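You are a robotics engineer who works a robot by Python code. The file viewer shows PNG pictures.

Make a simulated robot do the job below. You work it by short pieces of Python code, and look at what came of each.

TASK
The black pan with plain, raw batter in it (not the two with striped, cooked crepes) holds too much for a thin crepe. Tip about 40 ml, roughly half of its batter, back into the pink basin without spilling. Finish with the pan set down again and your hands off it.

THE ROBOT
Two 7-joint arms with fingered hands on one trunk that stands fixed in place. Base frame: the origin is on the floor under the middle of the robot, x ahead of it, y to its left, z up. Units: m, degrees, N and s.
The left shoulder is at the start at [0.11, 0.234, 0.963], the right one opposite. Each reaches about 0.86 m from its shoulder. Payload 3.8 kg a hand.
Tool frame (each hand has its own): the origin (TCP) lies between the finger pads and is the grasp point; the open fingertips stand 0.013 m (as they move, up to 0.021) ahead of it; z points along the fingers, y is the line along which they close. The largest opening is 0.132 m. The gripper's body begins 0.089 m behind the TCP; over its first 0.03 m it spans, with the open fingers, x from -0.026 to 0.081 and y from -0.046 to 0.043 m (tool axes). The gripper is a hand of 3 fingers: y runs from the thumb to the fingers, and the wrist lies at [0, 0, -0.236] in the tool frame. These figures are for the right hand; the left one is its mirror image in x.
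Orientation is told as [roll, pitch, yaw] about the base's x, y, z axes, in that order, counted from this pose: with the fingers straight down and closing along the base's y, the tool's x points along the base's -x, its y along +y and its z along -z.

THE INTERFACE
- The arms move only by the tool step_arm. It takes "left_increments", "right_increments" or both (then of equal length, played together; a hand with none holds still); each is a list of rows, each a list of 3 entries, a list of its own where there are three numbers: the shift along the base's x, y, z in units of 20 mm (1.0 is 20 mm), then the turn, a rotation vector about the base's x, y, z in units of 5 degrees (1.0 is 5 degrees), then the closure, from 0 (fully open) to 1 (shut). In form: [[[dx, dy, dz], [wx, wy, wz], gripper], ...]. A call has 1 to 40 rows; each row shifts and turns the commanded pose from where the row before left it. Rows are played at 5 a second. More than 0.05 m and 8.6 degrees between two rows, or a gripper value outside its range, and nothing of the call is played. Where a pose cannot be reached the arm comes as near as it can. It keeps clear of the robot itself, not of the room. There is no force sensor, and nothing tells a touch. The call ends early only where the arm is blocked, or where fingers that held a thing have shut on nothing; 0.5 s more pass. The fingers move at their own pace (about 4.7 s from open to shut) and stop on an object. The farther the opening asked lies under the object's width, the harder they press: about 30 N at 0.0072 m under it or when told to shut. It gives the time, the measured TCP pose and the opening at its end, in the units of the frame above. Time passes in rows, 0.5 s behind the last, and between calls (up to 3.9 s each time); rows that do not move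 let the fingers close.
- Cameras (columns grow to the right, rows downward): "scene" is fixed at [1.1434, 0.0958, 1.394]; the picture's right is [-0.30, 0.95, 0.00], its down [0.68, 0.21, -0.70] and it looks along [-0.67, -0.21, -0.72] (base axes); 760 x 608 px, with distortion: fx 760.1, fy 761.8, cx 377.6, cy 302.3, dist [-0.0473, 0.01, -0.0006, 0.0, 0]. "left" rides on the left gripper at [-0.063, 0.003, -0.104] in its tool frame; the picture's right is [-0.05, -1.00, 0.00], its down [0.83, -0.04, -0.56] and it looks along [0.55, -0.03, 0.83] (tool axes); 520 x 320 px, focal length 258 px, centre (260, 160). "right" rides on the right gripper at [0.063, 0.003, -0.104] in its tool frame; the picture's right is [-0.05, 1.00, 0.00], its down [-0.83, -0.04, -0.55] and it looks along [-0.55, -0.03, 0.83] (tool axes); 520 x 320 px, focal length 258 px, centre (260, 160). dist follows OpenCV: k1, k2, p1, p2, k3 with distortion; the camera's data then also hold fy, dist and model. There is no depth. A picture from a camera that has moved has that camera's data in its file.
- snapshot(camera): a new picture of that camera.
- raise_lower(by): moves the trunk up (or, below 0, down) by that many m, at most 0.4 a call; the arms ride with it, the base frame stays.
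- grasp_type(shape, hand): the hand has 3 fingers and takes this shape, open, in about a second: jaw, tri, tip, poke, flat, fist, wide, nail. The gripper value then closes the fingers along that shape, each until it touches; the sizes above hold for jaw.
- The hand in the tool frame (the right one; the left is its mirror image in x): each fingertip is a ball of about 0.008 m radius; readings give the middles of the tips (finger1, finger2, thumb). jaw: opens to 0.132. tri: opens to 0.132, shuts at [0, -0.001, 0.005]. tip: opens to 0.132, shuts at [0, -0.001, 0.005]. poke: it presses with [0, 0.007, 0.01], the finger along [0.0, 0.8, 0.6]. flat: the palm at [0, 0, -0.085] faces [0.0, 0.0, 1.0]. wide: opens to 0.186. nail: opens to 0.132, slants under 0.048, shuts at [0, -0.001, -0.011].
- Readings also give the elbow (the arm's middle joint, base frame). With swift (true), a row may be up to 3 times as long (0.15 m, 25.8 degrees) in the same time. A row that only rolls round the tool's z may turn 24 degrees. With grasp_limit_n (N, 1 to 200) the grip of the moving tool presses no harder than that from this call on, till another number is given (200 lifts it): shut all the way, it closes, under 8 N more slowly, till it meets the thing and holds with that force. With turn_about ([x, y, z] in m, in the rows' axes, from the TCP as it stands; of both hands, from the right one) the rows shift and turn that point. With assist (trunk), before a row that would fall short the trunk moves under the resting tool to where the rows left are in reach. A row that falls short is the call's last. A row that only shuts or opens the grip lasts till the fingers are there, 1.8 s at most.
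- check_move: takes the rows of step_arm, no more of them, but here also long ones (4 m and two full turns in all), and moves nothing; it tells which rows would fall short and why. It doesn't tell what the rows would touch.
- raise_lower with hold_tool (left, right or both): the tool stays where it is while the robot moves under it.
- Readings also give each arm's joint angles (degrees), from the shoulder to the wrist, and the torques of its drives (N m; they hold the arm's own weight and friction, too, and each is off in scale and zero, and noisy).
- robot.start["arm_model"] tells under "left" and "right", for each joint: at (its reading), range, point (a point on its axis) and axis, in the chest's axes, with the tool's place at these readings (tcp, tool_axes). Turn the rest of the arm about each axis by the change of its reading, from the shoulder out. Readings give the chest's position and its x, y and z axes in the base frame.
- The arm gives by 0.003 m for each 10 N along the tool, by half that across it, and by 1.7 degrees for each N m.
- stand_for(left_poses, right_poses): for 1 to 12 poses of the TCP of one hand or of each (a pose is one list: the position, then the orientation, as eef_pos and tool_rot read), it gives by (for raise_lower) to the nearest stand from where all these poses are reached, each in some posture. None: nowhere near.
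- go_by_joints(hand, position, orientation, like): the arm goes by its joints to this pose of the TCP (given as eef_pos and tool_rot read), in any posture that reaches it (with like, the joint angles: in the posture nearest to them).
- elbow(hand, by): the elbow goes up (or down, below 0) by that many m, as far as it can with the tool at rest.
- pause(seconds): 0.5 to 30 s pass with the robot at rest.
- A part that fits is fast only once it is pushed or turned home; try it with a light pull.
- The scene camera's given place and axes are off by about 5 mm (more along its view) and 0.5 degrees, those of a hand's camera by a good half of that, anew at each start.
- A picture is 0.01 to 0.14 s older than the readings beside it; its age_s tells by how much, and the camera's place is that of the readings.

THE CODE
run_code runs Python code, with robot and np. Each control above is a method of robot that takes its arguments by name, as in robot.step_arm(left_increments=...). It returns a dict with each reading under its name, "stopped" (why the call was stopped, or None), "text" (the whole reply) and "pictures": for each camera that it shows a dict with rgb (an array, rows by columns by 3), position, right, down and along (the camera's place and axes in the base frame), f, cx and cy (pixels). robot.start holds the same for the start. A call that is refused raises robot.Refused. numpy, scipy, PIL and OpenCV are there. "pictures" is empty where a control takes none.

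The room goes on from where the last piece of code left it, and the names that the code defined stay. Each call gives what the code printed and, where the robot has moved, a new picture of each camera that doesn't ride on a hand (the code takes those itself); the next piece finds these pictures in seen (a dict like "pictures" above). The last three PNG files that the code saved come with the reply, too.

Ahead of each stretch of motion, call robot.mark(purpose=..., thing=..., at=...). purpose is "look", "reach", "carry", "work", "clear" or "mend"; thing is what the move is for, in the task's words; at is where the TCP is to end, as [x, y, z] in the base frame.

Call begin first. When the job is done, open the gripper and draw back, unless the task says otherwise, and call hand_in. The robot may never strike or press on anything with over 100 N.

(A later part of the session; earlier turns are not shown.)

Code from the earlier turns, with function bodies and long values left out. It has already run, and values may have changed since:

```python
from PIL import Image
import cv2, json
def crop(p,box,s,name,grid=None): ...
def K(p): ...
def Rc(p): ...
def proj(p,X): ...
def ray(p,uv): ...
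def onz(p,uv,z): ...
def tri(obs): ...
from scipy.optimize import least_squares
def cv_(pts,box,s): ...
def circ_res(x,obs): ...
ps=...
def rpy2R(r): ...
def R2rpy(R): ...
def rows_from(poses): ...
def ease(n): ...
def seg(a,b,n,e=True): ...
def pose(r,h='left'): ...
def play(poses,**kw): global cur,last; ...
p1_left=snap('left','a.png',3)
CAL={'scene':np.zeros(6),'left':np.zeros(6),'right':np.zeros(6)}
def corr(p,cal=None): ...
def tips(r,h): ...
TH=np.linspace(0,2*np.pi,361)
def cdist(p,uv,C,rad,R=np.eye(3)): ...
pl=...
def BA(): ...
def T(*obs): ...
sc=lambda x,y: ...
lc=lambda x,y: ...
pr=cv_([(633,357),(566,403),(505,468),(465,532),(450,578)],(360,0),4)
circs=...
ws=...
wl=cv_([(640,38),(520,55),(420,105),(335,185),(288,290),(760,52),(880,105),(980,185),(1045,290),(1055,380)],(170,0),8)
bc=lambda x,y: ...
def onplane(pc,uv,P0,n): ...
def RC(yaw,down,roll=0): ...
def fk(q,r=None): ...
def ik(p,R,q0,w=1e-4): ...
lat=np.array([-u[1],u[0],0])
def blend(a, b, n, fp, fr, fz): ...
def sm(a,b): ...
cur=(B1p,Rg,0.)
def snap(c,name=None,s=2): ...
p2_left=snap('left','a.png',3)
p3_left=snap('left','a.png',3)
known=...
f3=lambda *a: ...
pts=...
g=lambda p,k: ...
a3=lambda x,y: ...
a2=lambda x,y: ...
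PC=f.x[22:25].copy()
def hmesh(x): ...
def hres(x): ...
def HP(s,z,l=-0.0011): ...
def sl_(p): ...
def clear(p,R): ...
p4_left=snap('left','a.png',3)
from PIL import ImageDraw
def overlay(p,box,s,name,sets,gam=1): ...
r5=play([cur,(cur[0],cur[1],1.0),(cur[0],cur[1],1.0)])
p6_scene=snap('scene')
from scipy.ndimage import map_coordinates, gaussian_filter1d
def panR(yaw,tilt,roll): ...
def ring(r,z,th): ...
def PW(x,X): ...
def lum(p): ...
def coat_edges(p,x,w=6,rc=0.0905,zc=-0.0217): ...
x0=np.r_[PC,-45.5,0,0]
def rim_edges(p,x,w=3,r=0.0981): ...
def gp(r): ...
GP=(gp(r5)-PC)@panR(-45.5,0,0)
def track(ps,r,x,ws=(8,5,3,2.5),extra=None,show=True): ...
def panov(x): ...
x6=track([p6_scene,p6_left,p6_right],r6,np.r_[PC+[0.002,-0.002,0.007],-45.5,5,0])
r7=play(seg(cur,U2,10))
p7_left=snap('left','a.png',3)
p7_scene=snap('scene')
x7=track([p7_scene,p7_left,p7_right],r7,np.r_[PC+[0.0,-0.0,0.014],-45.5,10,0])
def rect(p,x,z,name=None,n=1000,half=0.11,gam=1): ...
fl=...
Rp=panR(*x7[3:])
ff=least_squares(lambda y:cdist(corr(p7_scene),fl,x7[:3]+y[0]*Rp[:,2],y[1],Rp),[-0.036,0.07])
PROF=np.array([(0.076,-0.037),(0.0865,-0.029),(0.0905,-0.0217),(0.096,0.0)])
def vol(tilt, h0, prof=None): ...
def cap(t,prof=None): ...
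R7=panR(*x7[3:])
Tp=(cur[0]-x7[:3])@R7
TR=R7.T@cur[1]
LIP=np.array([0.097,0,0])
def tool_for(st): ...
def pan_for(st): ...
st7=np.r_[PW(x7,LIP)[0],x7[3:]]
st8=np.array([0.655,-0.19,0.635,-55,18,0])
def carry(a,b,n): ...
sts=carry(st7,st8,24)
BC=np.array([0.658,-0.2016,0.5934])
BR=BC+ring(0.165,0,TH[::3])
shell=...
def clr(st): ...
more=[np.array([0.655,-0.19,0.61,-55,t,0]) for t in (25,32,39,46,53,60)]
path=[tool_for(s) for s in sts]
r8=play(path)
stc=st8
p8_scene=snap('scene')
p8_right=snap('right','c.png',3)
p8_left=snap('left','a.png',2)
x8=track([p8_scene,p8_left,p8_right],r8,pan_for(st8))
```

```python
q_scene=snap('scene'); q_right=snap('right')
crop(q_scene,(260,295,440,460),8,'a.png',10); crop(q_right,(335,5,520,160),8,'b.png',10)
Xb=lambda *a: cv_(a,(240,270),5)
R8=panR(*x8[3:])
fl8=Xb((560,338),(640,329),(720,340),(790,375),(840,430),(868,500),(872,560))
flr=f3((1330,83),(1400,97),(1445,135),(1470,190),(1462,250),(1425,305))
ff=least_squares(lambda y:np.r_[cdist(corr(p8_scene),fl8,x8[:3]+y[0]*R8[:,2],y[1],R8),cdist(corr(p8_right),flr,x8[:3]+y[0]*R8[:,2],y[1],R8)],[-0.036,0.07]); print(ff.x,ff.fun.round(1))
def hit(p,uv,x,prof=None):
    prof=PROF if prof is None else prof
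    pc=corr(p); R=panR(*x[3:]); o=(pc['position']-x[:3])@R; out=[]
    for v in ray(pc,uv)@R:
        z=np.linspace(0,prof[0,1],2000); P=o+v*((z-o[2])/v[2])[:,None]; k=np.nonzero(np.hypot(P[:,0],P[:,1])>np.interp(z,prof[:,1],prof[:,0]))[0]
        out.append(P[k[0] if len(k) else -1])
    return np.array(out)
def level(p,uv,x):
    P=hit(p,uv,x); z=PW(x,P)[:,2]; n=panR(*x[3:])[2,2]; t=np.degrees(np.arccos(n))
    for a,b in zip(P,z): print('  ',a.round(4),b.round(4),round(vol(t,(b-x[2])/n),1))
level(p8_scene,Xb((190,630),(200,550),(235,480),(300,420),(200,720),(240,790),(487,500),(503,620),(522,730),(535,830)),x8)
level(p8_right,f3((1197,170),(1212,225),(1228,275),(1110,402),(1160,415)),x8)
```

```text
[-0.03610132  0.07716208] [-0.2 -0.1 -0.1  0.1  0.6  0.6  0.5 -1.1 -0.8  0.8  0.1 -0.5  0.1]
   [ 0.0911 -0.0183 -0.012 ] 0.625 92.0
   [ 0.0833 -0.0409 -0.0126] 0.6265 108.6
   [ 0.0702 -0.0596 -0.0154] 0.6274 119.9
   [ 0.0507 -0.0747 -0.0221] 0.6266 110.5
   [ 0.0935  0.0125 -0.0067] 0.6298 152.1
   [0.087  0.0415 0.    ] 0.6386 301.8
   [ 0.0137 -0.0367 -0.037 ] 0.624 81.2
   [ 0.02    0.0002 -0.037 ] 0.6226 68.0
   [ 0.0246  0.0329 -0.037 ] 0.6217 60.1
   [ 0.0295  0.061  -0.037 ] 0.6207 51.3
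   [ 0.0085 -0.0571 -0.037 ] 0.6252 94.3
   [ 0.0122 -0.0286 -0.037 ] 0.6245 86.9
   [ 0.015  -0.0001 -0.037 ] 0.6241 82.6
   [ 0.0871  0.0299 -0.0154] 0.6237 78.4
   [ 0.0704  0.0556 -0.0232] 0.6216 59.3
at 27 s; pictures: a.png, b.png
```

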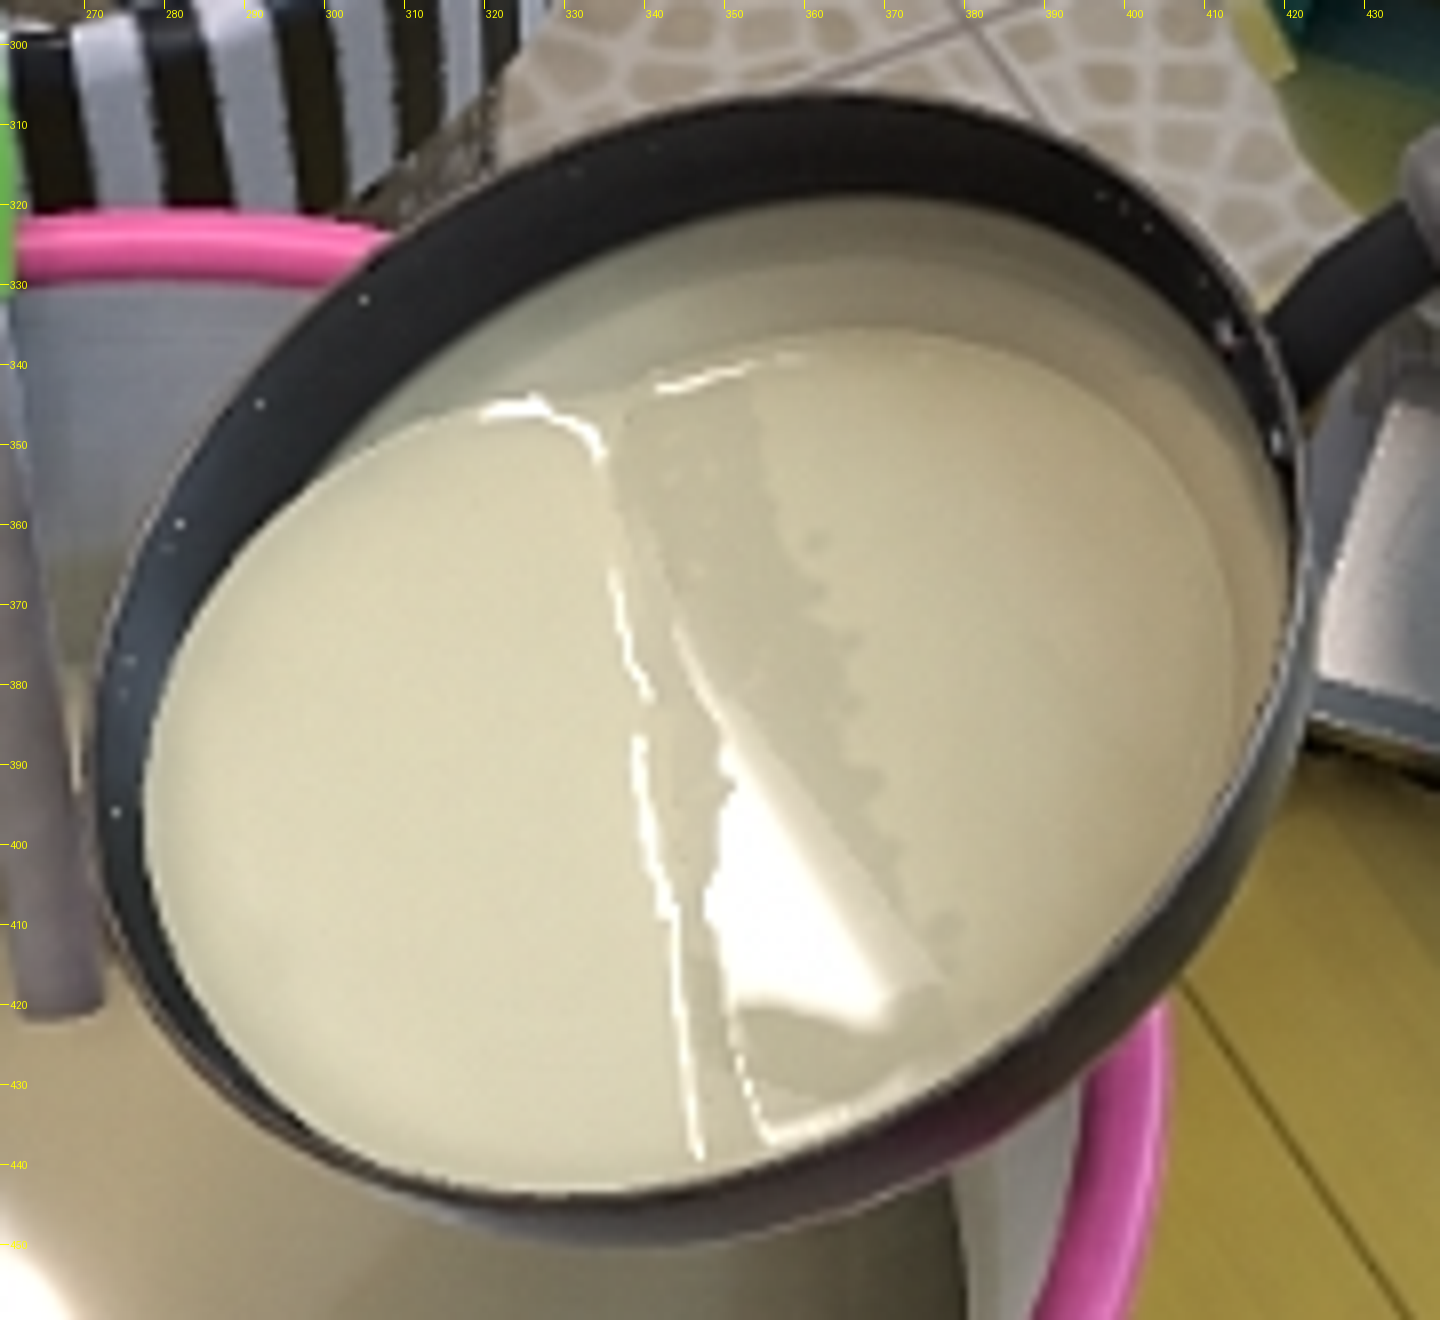

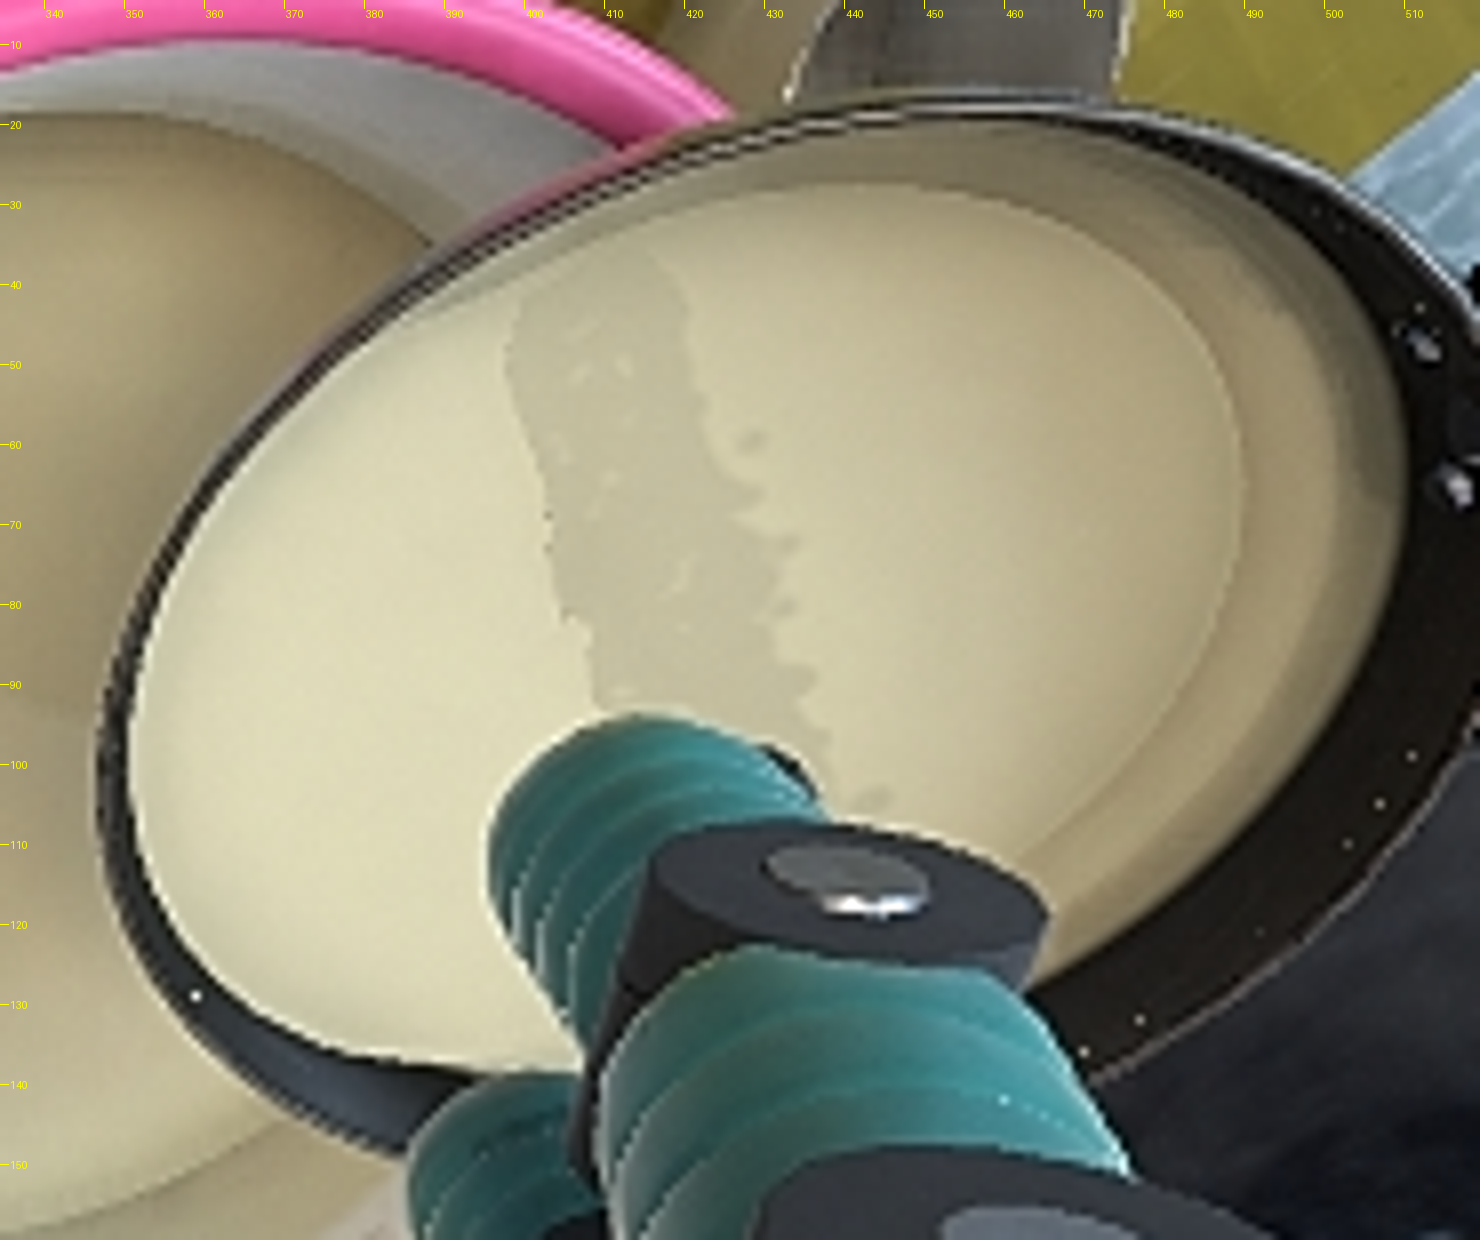

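```python
Xs=lambda *a: cv_(a,(260,295),8); Xr=lambda *a: cv_(a,(335,5),8)
rim_s=Xs((97,730),(120,850),(200,1015),(300,1112),(420,1170),(560,1199),(700,1194),(850,1157),(1000,1085),(1130,975),(1230,835),(1290,680),(1307,540),(1290,400),(1230,270),(1130,170),(1000,112),(850,92),(700,103),(550,150),(400,237),(270,357),(170,497),(115,620))
rim_r=Xr((100,800),(108,690),(160,540),(250,410),(400,290),(560,205),(720,150),(880,120),(1040,108),(1200,130),(1340,190),(1440,280),(1430,790),(1320,915),(1200,1015),(1100,1080),(380,1150),(280,1115),(180,1030),(120,920))
cre_s=Xs((620,315),(720,277),(860,255),(980,270),(1090,320)); cre_r=Xr((1220,255),(1295,330),(1335,450),(1330,570),(1280,700),(1180,825))
def backcoat(p,x,w=3):
    e,t=coat_edges(p,x,w); k=np.cos(t)<0.35; return e[k]
co_s,co_r=backcoat(q_scene,x8),backcoat(q_right,x8)
rl=rim_edges(p8_left,x8,2)
def res(y,parts=False):
    x=y[:6]; R=panR(*x[3:]); cal={k:v.copy() for k,v in CAL.items()}; cal['right'][:3]+=np.radians(y[13:16]); cal['right'][3:]+=y[16:19]
    cs_,cr_=corr(q_scene,cal),corr(q_right,cal); o=[((gp(r8)-x[:3])@R-GP)/[0.004,0.0005,0.001],y[13:16]/0.15,y[16:19]/0.002]
    for (z,r),a,b in [((0,y[6]),rim_s,rim_r),(y[7:9],co_s,co_r),(y[9:11],cre_s,cre_r),(y[11:13],fl8,flr)]:
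        o+=[cdist(cs_,a,x[:3]+z*R[:,2],r,R)/0.4,cdist(cr_,b,x[:3]+z*R[:,2],r,R)/0.4]
    return o if parts else np.concatenate(o)
y0=np.r_[x8,0.0975,-0.0217,0.0905,-0.029,0.086,-0.036,0.077,np.zeros(6)]
fy=least_squares(res,y0,x_scale=[.001]*3+[1]*3+[.001]*7+[.1]*3+[.001]*3,loss='soft_l1'); print(fy.x.round(4),[np.sqrt((o**2).mean()).round(2) for o in res(fy.x,True)])
print(((gp(r8)-fy.x[:3])@panR(*fy.x[3:6])).round(4))
```

```text
[  0.6025  -0.1157   0.6619 -54.8992  18.7634  -0.4694   0.097   -0.0211   0.0903  -0.0274   0.084   -0.0353   0.0755  -0.0287   0.1019   0.2091
   0.0072  -0.0017   0.0069] [np.float64(0.32), np.float64(0.9), np.float64(2.92), np.float64(2.46), np.float64(1.84), np.float64(0.59), np.float64(0.24), np.float64(1.82), np.float64(2.87), np.float64(0.7), np.float64(2.09)]
[-0.1604 -0.0015  0.0093]
at 27 s; pictures: none, as the robot has not moved
```

```python
def ringpts(p,x,r,z,kind,w=2,thr=None,ths=None):
    pc=corr(p); th=np.radians(np.arange(0,360,2.) if ths is None else ths); I=lum(p); H,W=I.shape
    q=proj(pc,PW(x,ring(r,z,th))); qt=proj(pc,PW(x,ring(r,z,th+0.01))); out=[]
    for i in range(len(th)):
        if not(4<q[i,0]<W-4 and 4<q[i,1]<H-4): continue
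        t=qt[i]-q[i]; t/=np.linalg.norm(t); n=np.array([t[1],-t[0]]); s=np.arange(-w-3,w+3.01,0.125); P=q[i]+s[:,None]*n
        v=np.mean([map_coordinates(I,[P[:,1]+k*t[1],P[:,0]+k*t[0]],order=1,mode='nearest') for k in (-1.5,-.75,0,.75,1.5)],0)
        c=p['rgb'][np.clip(P[:,1].round().astype(int),0,H-1),np.clip(P[:,0].round().astype(int),0,W-1)].astype(float)
        if ((c[:,1]-c[:,0]>25)&(c[:,2]-c[:,1]<15)).any(): continue
        if kind=='ridge':
            v=gaussian_filter1d(v,2); d=np.minimum(v-np.roll(v,10),v-np.roll(v,-10))
        else: d=abs(gaussian_filter1d(v,5,order=1))*16
        k=24+np.argmax(d[24:-24])
        if d[k]>thr and 24<k<len(s)-25: out.append(P[k])
    return np.array(out).reshape(-1,2)
xx=fy.x[:6]
rim_s=ringpts(q_scene,xx,0.097,0,'ridge',2,10); rim_r=ringpts(q_right,xx,0.097,0,'ridge',3,15)
cre_s=ringpts(q_scene,xx,0.084,-0.0274,'edge',2,4,np.arange(200,290,2.)); cre_r=ringpts(q_right,xx,0.084,-0.0274,'edge',3,4,np.arange(125,215,2.))
fl8=ringpts(q_scene,xx,0.0755,-0.0353,'edge',2,4,np.arange(150,245,2.)); flr=ringpts(q_right,xx,0.0755,-0.0353,'edge',3,4,np.arange(125,255,2.))
fy=least_squares(res,y0,x_scale=[.001]*3+[1]*3+[.001]*7+[.1]*3+[.001]*3,loss='cauchy'); print(fy.x.round(4),[(len(o),np.median(abs(o)).round(2)) for o in res(fy.x,True)])
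print(((gp(r8)-fy.x[:3])@panR(*fy.x[3:6])).round(4))
def ovpx(p,box,s,name,sets):
    im=Image.fromarray(p['rgb']).crop(box); im=im.resize((im.width*s,im.height*s),Image.BICUBIC); d=ImageDraw.Draw(im)
    for X,col in sets:
        for q in (X+0.5-np.array(box[:2]))*s: d.ellipse([q[0]-1.5,q[1]-1.5,q[0]+1.5,q[1]+1.5],fill=col)
    im.save(name)
ovpx(q_scene,(260,295,440,460),6,'a.png',[(rim_s,'red'),(co_s,'cyan'),(cre_s,'blue'),(fl8,'green')])
ovpx(q_right,(335,5,520,160),6,'b.png',[(rim_r,'red'),(co_r,'cyan'),(cre_r,'blue'),(flr,'green')])
```

```text
[  0.6017  -0.1174   0.662  -55.5351  18.629   -0.4872   0.0973  -0.0238   0.0907  -0.0313   0.0848  -0.039    0.0758  -0.9675   0.0026   2.5754
  -0.0002   0.0165  -0.0009] [(3, np.float64(0.1)), (3, np.float64(6.45)), (3, np.float64(0.43)), (51, np.float64(1.01)), (50, np.float64(0.26)), (32, np.float64(0.74)), (29, np.float64(0.38)), (43, np.float64(0.52)), (45, np.float64(0.43)), (48, np.float64(0.17)), (65, np.float64(0.27))]
[-0.1613 -0.0015  0.0093]
at 27 s; pictures: a.png, b.png
```

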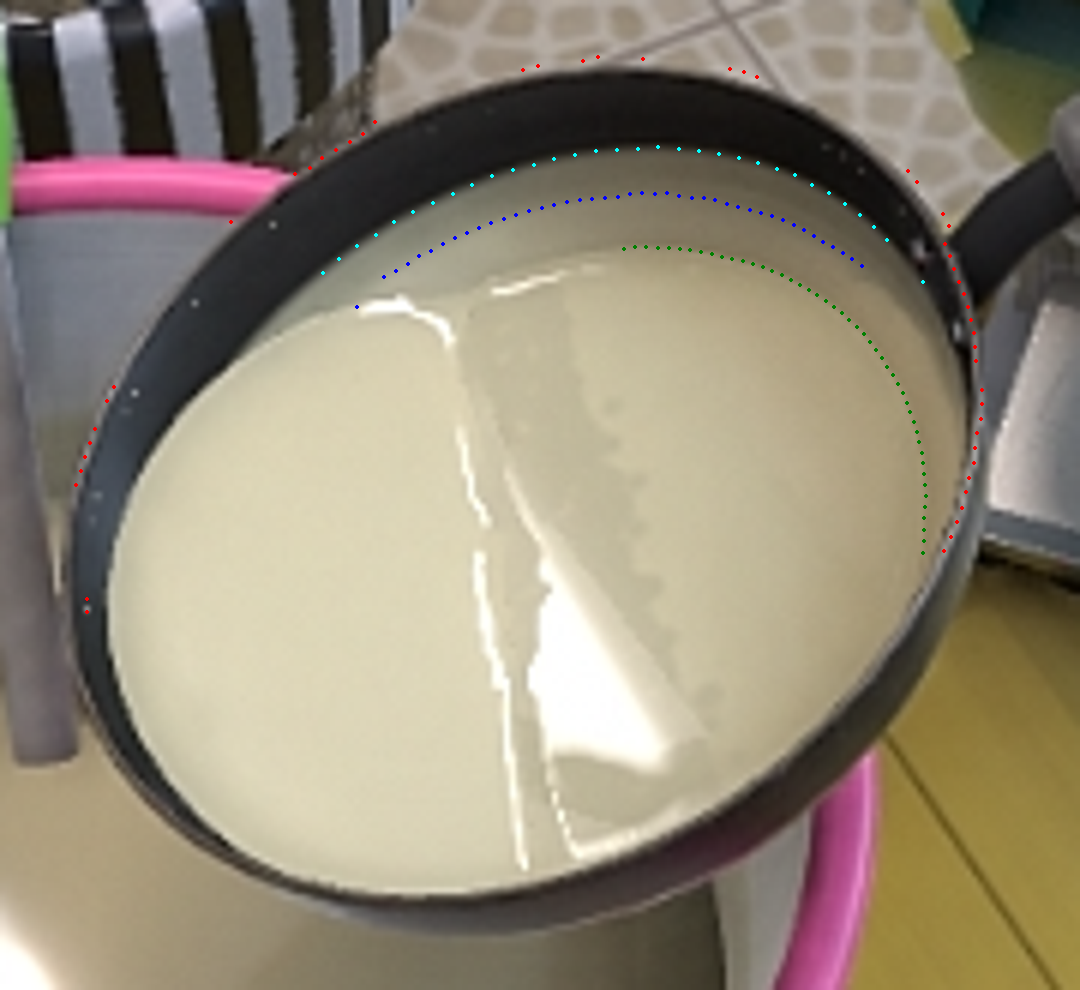

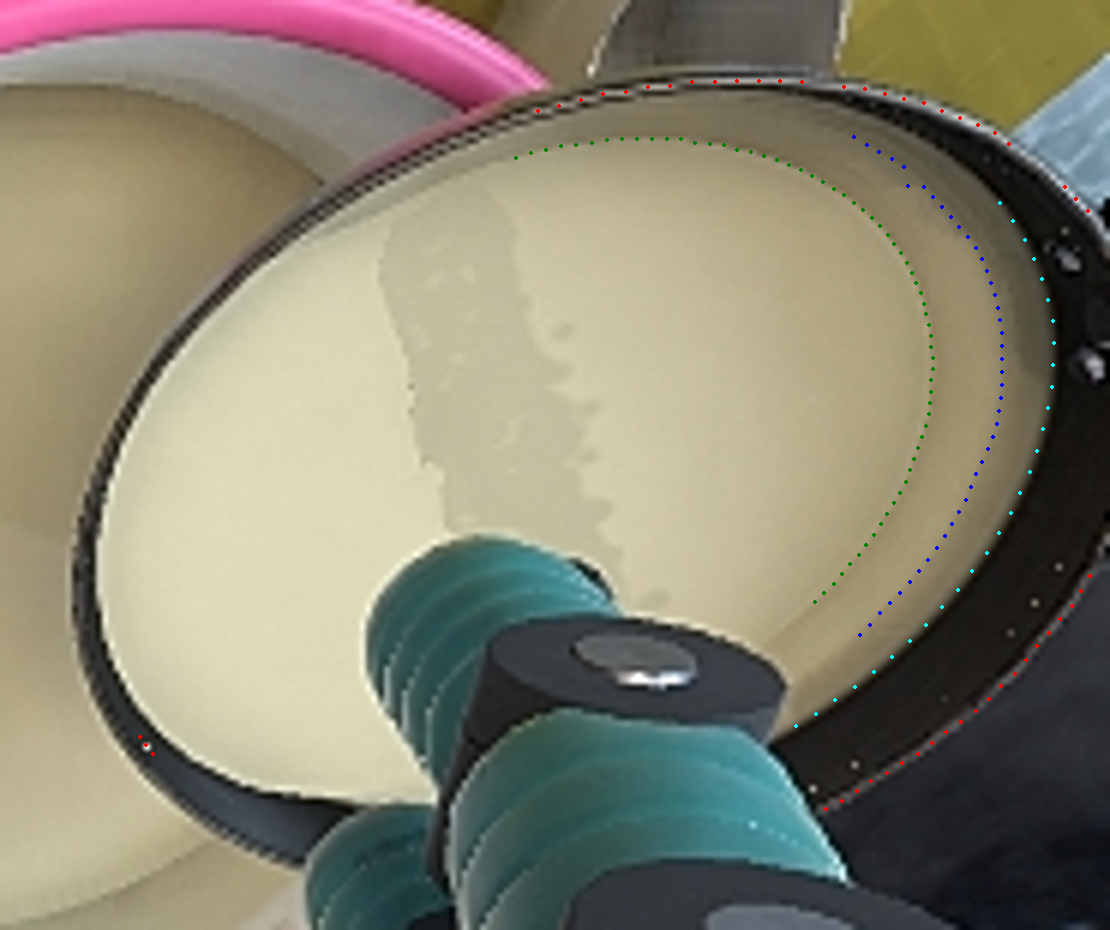

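```python
def go(st,n,hold=0):
    global stc
    st=np.array(st,float); sts=[stc+(st-stc)*s for s in ease(n)]+[st]*hold
    print('clear',np.min([clr(s) for s in sts],axis=0))
    r=play([tool_for(s) for s in sts]); stc=st; return r
def look(r,tag):
    a,b,c=snap('scene'),snap('right'),snap('left'); globals()['V'+tag]=(a,b,c,r,stc.copy())
    crop(a,(250,290,440,480),7,'a.png',10); crop(b,(320,15,520,175),7,'b.png',10)
st9=[0.657,-0.193,0.605,-55,27,0]
robot.mark(purpose='work',thing='tip batter from the black pan into the pink basin',at=list(map(float,tool_for(st9)[0])))
r9=go(st9,10,3); look(r9,'9')
```

```text
clear [0.025 0.111 0.578]
None t 30.4 [0.5258, -0.008, 0.7351] [72.8, 0.3, -145.6] gap 0.0191 cmd [ 0.5254 -0.0087  0.7337] [  72.7    0.3 -145.6]
 q [103.4, 69.0, -94.4, 126.6, 153.5, 29.6, -74.5] tau [13.31, 5.19, 8.98, 1.63, -1.1, 0.57, -0.06] elbow [0.3555, 0.444, 0.9307] tips [[-0.0118, 0.0109, 0.0047], [0.0129, 0.0133, 0.0054], [-0.0008, -0.0213, 0.0034]] chest [0.0632, -0.0003, 0.962]
at 30 s; pictures: scene, a.png, b.png
```

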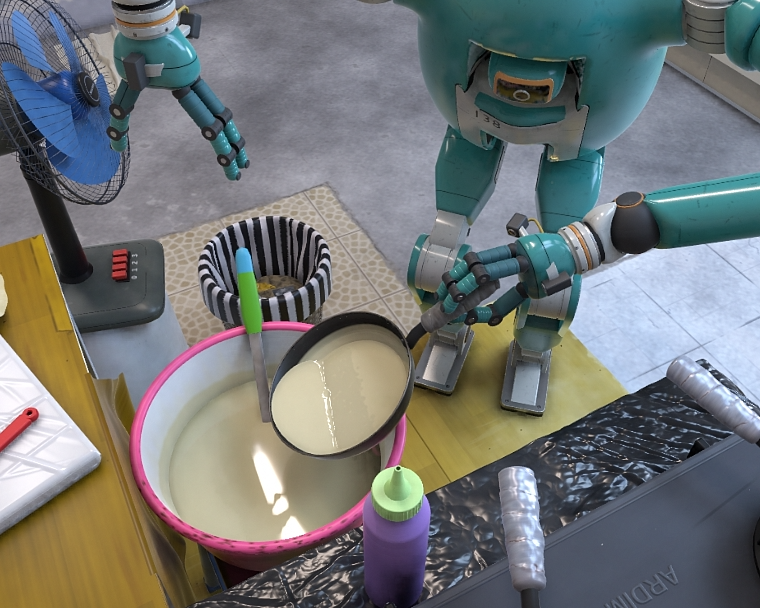

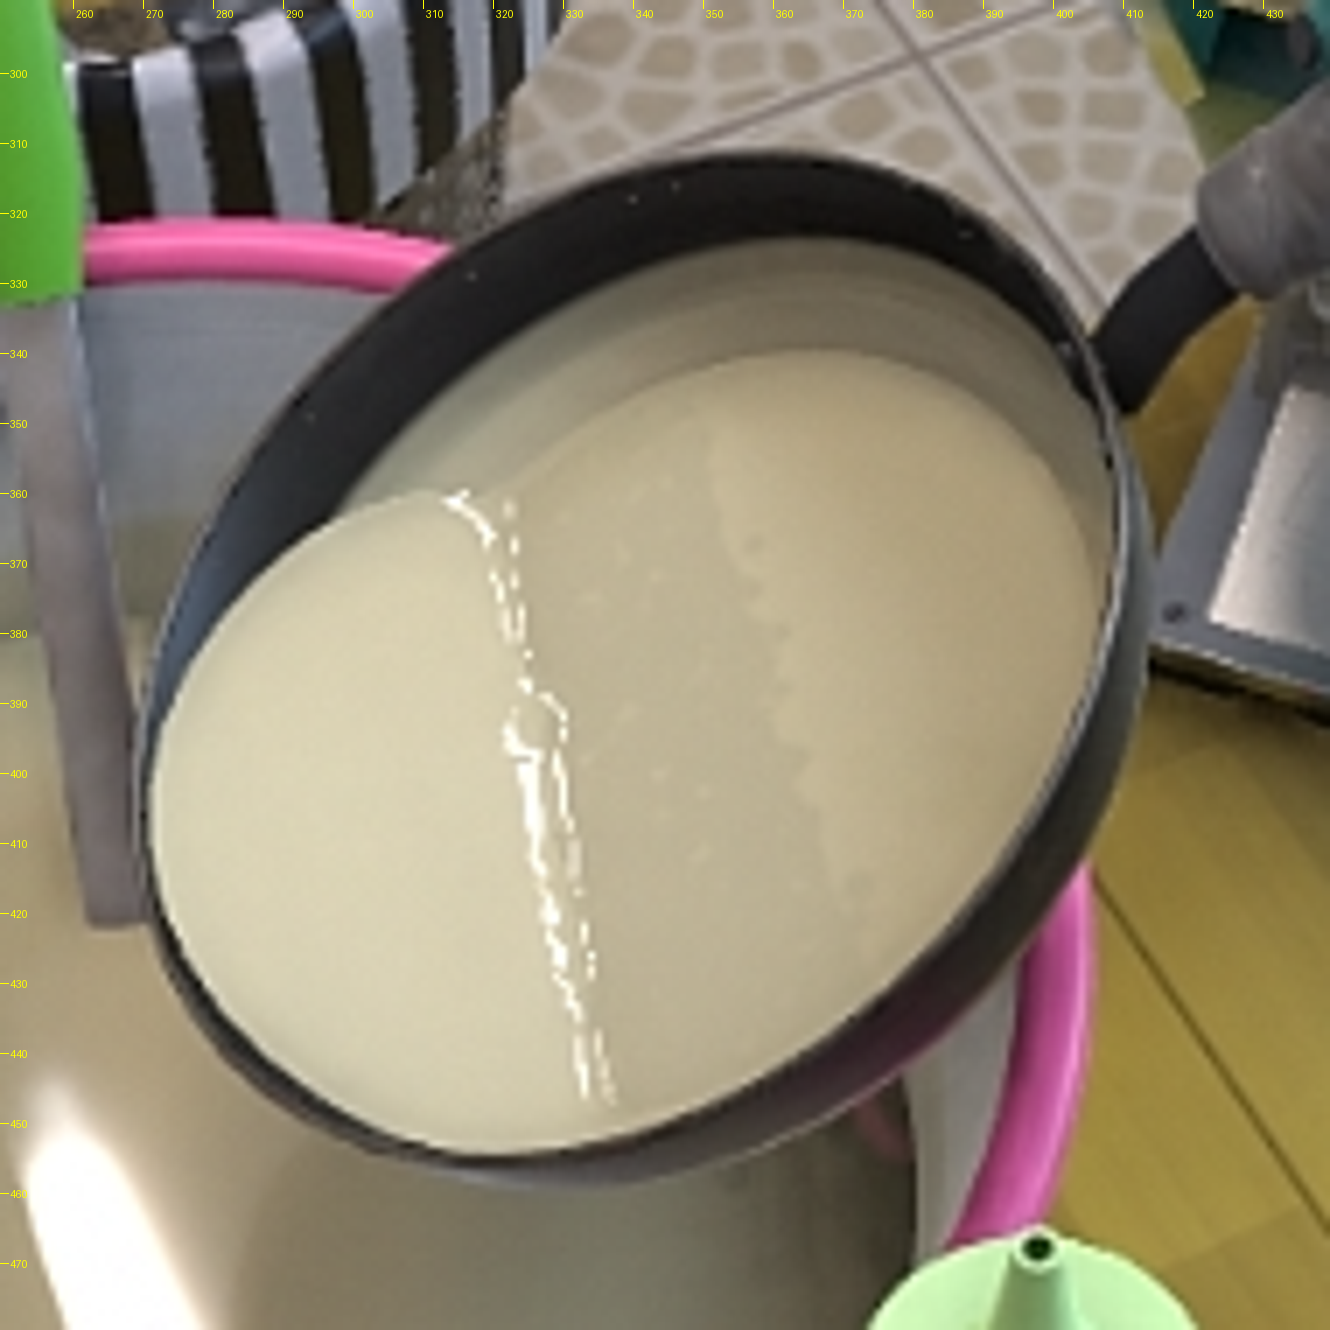

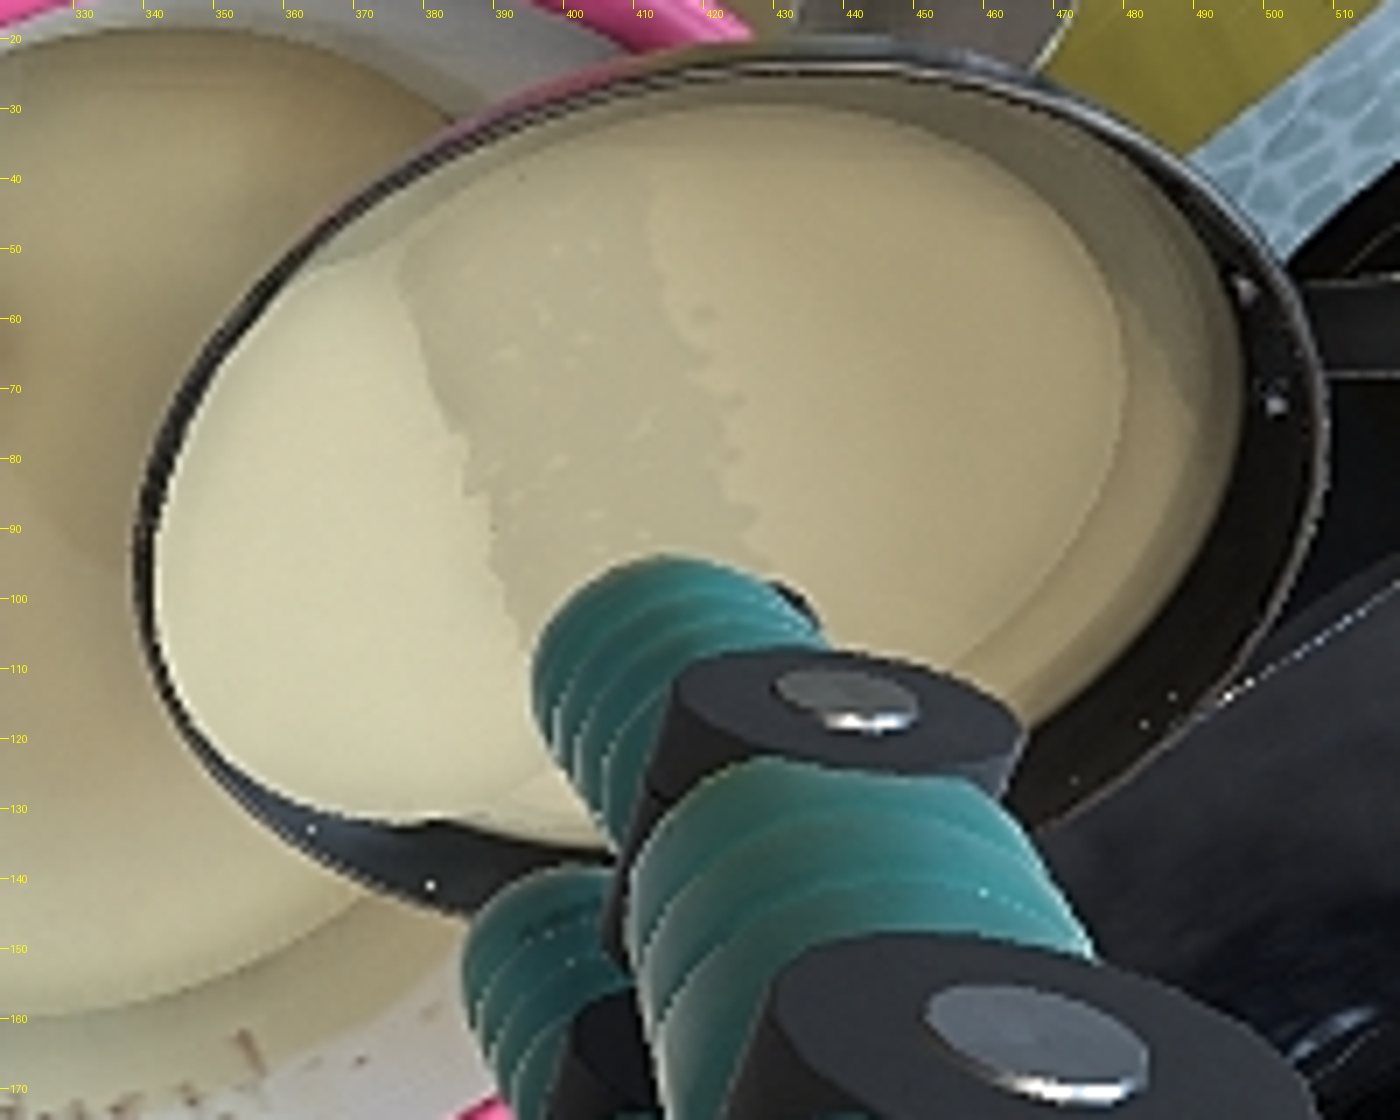

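```python
Ys=lambda *a: cv_(a,(250,290),7); Yr=lambda *a: cv_(a,(320,15),7)
x9=pan_for(np.array(st9)); x8b=np.r_[0.6025,-0.1157,0.6625,-55,18.4,-0.5]
s9,g9,l9=V9[:3]
D={} # pose name -> list of (pic, ring, uv, sigma)
D['0']=[(p0_scene,'rim',ps,.7),(p1_left,'rim',pl,.7),(p0_right,'rim',pr,1.)]+[(p,'rim',uv,.7) for p,uv in circs[1][3:]]+[(p,'coat',coat_edges(p,x0,3)[0][::3],.7) for p in (p0_scene,p1_left,p2_left,p3_left,p4_left)]+[(p0_scene,'pool',ws,1),(p1_left,'pool',wl,1)]
D['7']=[(p7_scene,'rim',ringpts(p7_scene,x7,0.0975,0,'ridge',1.5,12)[::3],.7),(p7_scene,'coat',backcoat(p7_scene,x7)[::3],.7),(p7_scene,'floor',ringpts(p7_scene,x7,0.076,-0.038,'edge',2,30,np.arange(110,255,8.)),.7),(p7_left,'rim',f3((912,20),(897,130),(880,260)),.7)]
D['8']=[(q_scene,'rim',Xs((97,730),(120,850),(200,1015),(300,1112),(420,1170),(560,1199),(700,1194),(850,1157),(1000,1085),(1130,975),(1230,835),(1290,680),(1307,540),(1290,400),(1230,270),(1130,170),(1000,112),(850,92),(700,103),(550,150),(400,237),(270,357),(170,497),(115,620)),.8),
        (q_right,'rim',Xr((100,800),(108,690),(160,540),(250,410),(400,290),(560,205),(720,150),(880,120),(1040,108),(1200,130),(1340,190),(1440,280),(1430,790),(1320,915),(1200,1015),(1100,1080),(380,1150),(280,1115),(180,1030),(120,920)),.8),
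        (q_scene,'coat',co_s[::3],.7),(q_right,'coat',co_r[::3],.7),(q_scene,'cre',cre_s[::5],.7),(q_right,'cre',cre_r[::5],.7),(q_scene,'floor',fl8[::5],.7),(q_right,'floor',flr[::5],.7)]
D['9']=[(s9,'rim',Ys((141,780),(152,660),(225,500),(330,350),(460,243),(600,175),(760,152),(900,172),(1010,245),(1090,355),(1121,490),(1105,650),(1035,820),(930,960),(800,1065),(660,1130),(510,1156),(370,1135),(250,1060),(170,940)),.8),
        (g9,'rim',Yr((137,570),(155,460),(225,345),(330,235),(470,148),(640,90),(820,66),(980,78),(1120,130),(1240,220),(1310,330),(1323,440),(1295,575),(1225,695),(1130,785),(1060,825),(460,913),(350,878),(240,800),(160,690)),.8),
        (s9,'coat',backcoat(s9,x9,5)[::3],.7),(g9,'coat',backcoat(g9,x9,5)[::3],.7),
        (s9,'floor',Ys((560,445),(660,380),(800,348),(920,368),(1020,435),(1085,540)),.8),(g9,'floor',Yr((600,128),(760,103),(900,122),(1020,185),(1105,280),(1126,390),(1095,510),(1020,615)),.8)]
RR={'7':r7,'8':r8,'9':r9}; X0={'7':x7,'8':x8b,'9':x9}
def rob(r): return np.sign(r)*np.sqrt(2*(np.sqrt(1+r*r)-1))
def GBA():
    names=[k for k in D if k!='0']
    def unpack(y):
        cal={c:y[6*i:6*i+6] for i,c in enumerate(['scene','left','right'])}
        rg={'rim':(0,y[18]),'coat':y[19:21],'cre':y[21:23],'floor':y[23:25],'pool':y[25:27]}
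        P={'0':np.r_[y[27:30],-45.5,0,0]}; k=34+3*len(pts)
        for n in names: P[n]=np.r_[y[k:k+3],np.degrees(y[k+3:k+6])]; k+=6
        return cal,rg,P
    def res(y):
        cal,rg,P=unpack(y)
        o=[np.r_[cal['scene'][:3]/np.radians(.5),cal['scene'][3:]/[.005,.005,.01]]]
        for c in ['left','right']: o.append(np.r_[cal[c][:3]/np.radians(.35),cal[c][3:]/.0035])
        for p,X,uv in known: o.append(rob((proj(corr(p,cal),X)-uv).ravel()/(0.8 if p['cam']=='scene' else 2)))
        for p,uv in circs[0]: o.append(rob(cdist(corr(p,cal),uv,y[30:33],y[33])/0.8))
        for i,ob in enumerate(pts):
            for p,uv in ob: o.append(rob((proj(corr(p,cal),y[34+3*i:37+3*i])[0]-uv)/0.8))
        g0=(gp(r5)-P['0'][:3])@panR(-45.5,0,0)
        for n,x in P.items():
            R=panR(*x[3:])
            if n!='0': o.append(((gp(RR[n])-x[:3])@R-g0-[-0.002,0,0])/[0.002,0.0005,0.001])
            for p,k,uv,s in D[n]:
                if len(uv): o.append(rob(cdist(corr(p,cal),uv,x[:3]+rg[k][0]*R[:,2],rg[k][1],R)/s))
        return np.concatenate(o)
    y0=np.r_[CAL['scene'],CAL['left'],CAL['right'],0.0975,-0.022,0.0905,-0.029,0.085,-0.037,0.076,-0.033,0.0806,PC,BC,0.165,np.ravel([T(*o)[0] for o in pts]),np.ravel([np.r_[X0[n][:3],np.radians(X0[n][3:])] for n in names])]
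    ft=least_squares(res,y0,x_scale=0.01,max_nfev=12); cal,rg,P=unpack(ft.x)
    for c in cal: print(c,np.degrees(cal[c][:3]).round(2),(cal[c][3:]*1000).round(1))
    print({k:np.round(v,4) for k,v in rg.items()}); 
    for n in P: print(n,P[n].round(4))
    print('rms',np.sqrt((ft.fun**2).mean()))
    return cal,rg,P
cal,rg,PP=GBA(); CAL.update(cal)
PROF=np.array([rg['floor'][::-1],rg['cre'][::-1],rg['coat'][::-1],(rg['rim'][1]-0.001,0)])
print([(t,float(round(cap(t),1))) for t in range(26,48,2)])
level(s9,Ys((150,800),(165,720),(205,640),(265,570),(330,520),(410,490),(505,590),(530,720),(555,880),(590,1060)),PP['9'])
level(g9,Yr((402,280),(430,380),(490,510),(515,630),(260,797),(340,820),(420,820)),PP['9'])
```

```text
scene [ 0.77 -0.   -0.11] [-1.8  1.5  8.8]
left [0.25 0.37 0.08] [-1.1  1.2 -2.1]
right [ 0.04  0.25 -0.12] [ 2.1 -0.  -0.3]
{'rim': array([0.    , 0.0978]), 'coat': array([-0.0213,  0.0906]), 'cre': array([-0.029 ,  0.0851]), 'floor': array([-0.0374,  0.0761]), 'pool': array([-0.0346,  0.0807])}
0 [  0.6756   0.0911   0.6392 -45.5      0.       0.    ]
7 [  0.678    0.0913   0.6603 -45.0737   6.4307   0.0901]
8 [  0.6028  -0.1166   0.662  -55.1437  18.7368   0.3758]
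9 [  0.607   -0.1262   0.6477 -56.1894  27.025    0.0308]
rms 0.6793251113144593
[(26, 116.6), (28, 100.1), (30, 86.1), (32, 74.2), (34, 64.0), (36, 55.2), (38, 47.5), (40, 40.7), (42, 34.8), (44, 29.6), (46, 25.0)]
   [ 0.0944 -0.0197 -0.0015] 0.6035 105.9
   [ 0.0887 -0.0361 -0.0037] 0.6042 112.1
   [ 0.079  -0.0518 -0.0081] 0.6046 116.4
   [ 0.0664 -0.0646 -0.0143] 0.6048 118.7
   [ 0.0538 -0.0731 -0.0209] 0.6046 116.6
   [ 0.0395 -0.0759 -0.0283] 0.6045 115.9
   [ 0.0305 -0.0506 -0.0374] 0.6005 78.1
   [ 0.0333 -0.0209 -0.0374] 0.5992 67.7
   [ 0.0377  0.0136 -0.0374] 0.5972 53.1
   [ 0.0413  0.0513 -0.0374] 0.5956 42.9
   [ 0.0259 -0.0644 -0.0374] 0.6026 96.4
   [ 0.0292 -0.0413 -0.0374] 0.6011 83.1
   [ 0.0296 -0.0067 -0.0374] 0.6009 81.8
   [ 0.0356  0.0253 -0.0374] 0.5982 60.1
   [ 0.092   0.0267 -0.0037] 0.6027 97.7
   [ 0.0815  0.0457 -0.0117] 0.6003 76.7
   [ 0.0686  0.0593 -0.0212] 0.5977 56.7
at 30 s; pictures: none, as the robot has not moved
```

```python
def rectw(p,C,yaw,n=700,half=0.1):
    x=np.r_[C,yaw,0,0]; a=np.linspace(-half,half,n); X,Y=np.meshgrid(a,-a); q=proj(corr(p),PW(x,np.c_[X.ravel(),Y.ravel(),np.zeros(n*n)])).reshape(n,n,2).astype(np.float32)
    return cv2.remap(g(p,1.6)['rgb'],q[...,0],q[...,1],cv2.INTER_CUBIC)
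def outline(x,zl):
    th=np.radians(np.arange(-90,90,1.5)); o=[]
    rr=np.r_[np.linspace(0,PROF[0,0],200),np.interp(np.linspace(PROF[0,1],0,200),PROF[:,1],PROF[:,0])]; zz=np.r_[np.full(200,PROF[0,1]),np.linspace(PROF[0,1],0,200)]
    for t in th:
        P=PW(x,np.c_[rr*np.cos(t),rr*np.sin(t),zz]); s=np.sign(P[:,2]-zl); o+=list(P[np.nonzero(s[1:]!=s[:-1])[0]])
    return np.array(o)
def both(a,b,x,zl,name):
    C=PW(x,[0.055,0,-0.02])[0]; C[2]=zl; im=Image.fromarray(np.hstack([rectw(a,C,x[3]),rectw(b,C,x[3])])); d=ImageDraw.Draw(im)
    for q in (outline(x,zl)-C)@panR(x[3],0,0):
        for o in (0,700): X,Y=o+350+q[0]*3500,350-q[1]*3500; d.ellipse([X-1,Y-1,X+1,Y+1],fill='red')
    im.save(name)
both(s9,g9,PP['9'],0.601,'a.png')
Image.fromarray(np.vstack([g(p7_left,.6)['rgb'],g(l9,.6)['rgb']])).resize((1040,1280)).save('b.png')
```

```text
at 30 s; pictures: a.png, b.png
```

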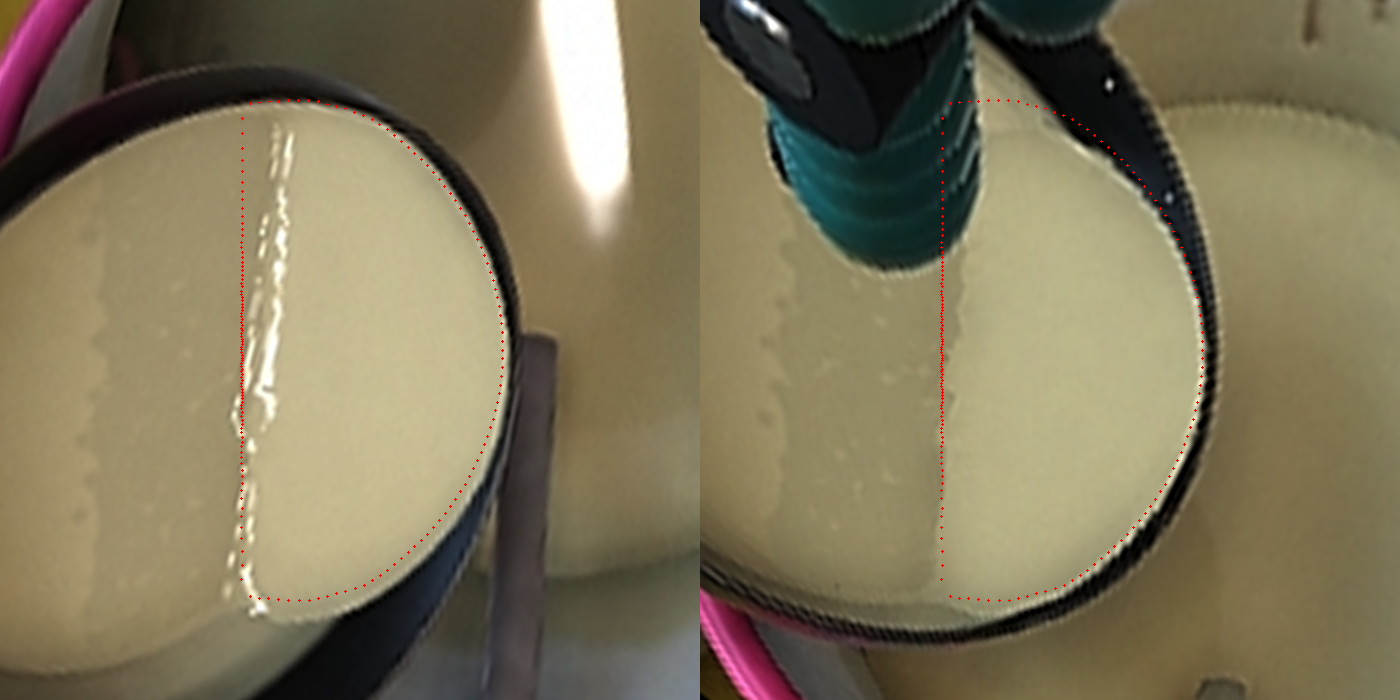

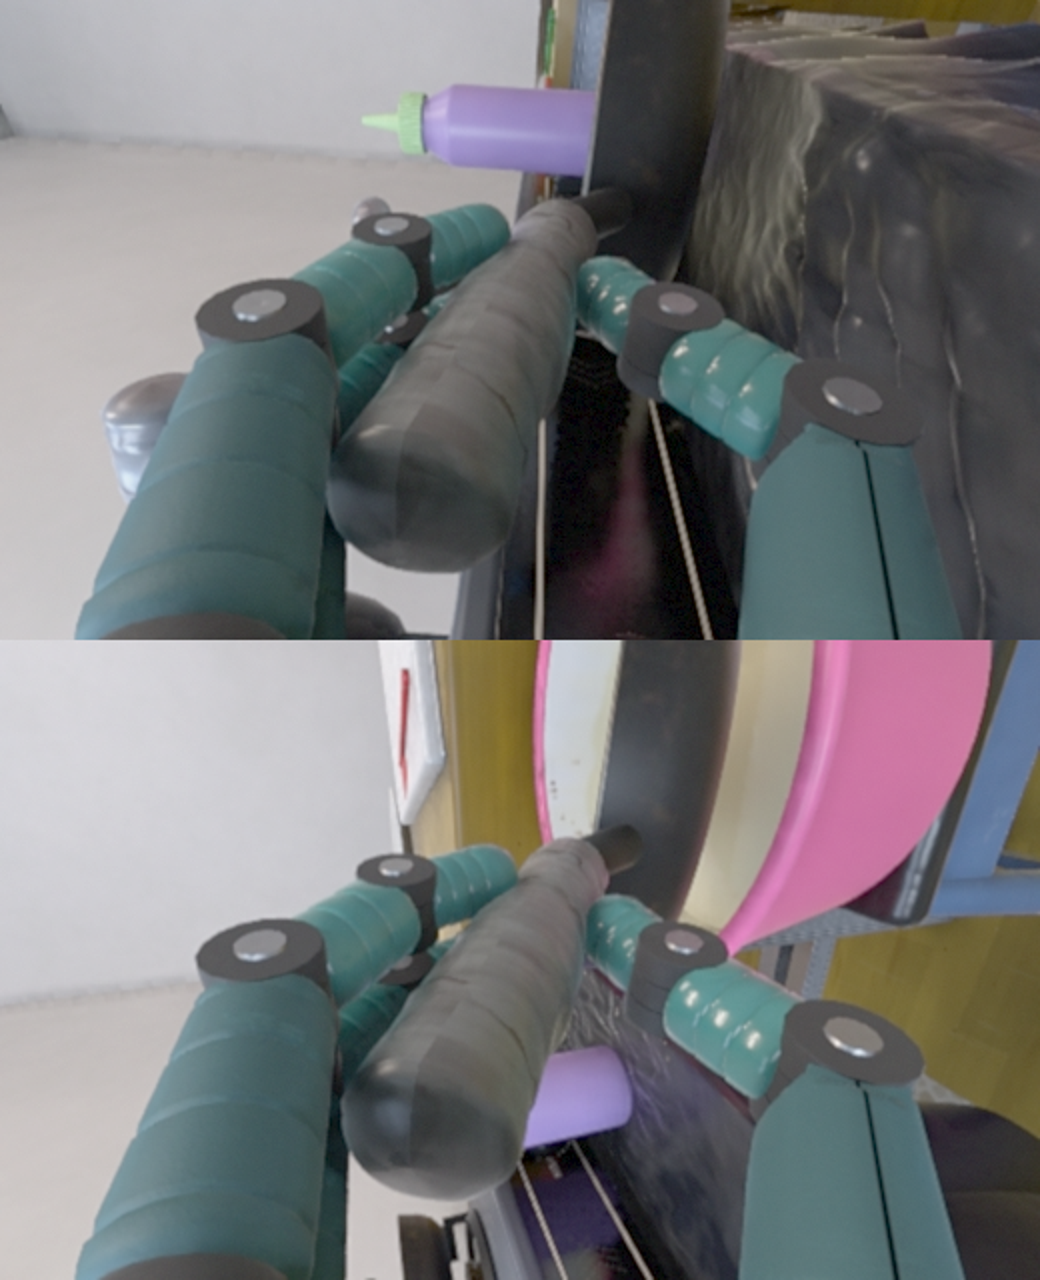

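```python
st10=np.array([0.657,-0.193,0.592,-55,36,0])
print(robot.check_move(left_increments=rows_from([tool_for(stc+(st10-stc)*s) for s in np.linspace(0,2,21)]))['text'].split('\n')[0])
robot.mark(purpose='work',thing='tip batter from the black pan into the pink basin',at=list(map(float,tool_for(st10)[0])))
r10=go(st10,12,2); look(r10,'10'); snap('left','c.png');
```

```text
every row is in reach
clear [0.025 0.111 0.571]
None t 33.4 [0.5385, -0.0276, 0.7546] [63.9, 0.2, -145.9] gap 0.0192 cmd [ 0.5385 -0.0275  0.7546] [  63.7    0.2 -145.7]
 q [136.3, 61.7, -121.2, 125.5, 162.3, 30.6, -60.1] tau [15.5, 4.28, 8.17, -0.66, -0.88, 1.18, -0.05] elbow [0.3871, 0.3833, 1.042] tips [[-0.0118, 0.0109, 0.0047], [0.0129, 0.0133, 0.0054], [-0.0008, -0.0213, 0.0034]] chest [0.0639, 0.001, 0.9572]
at 34 s; pictures: scene, a.png, b.png, c.png
```

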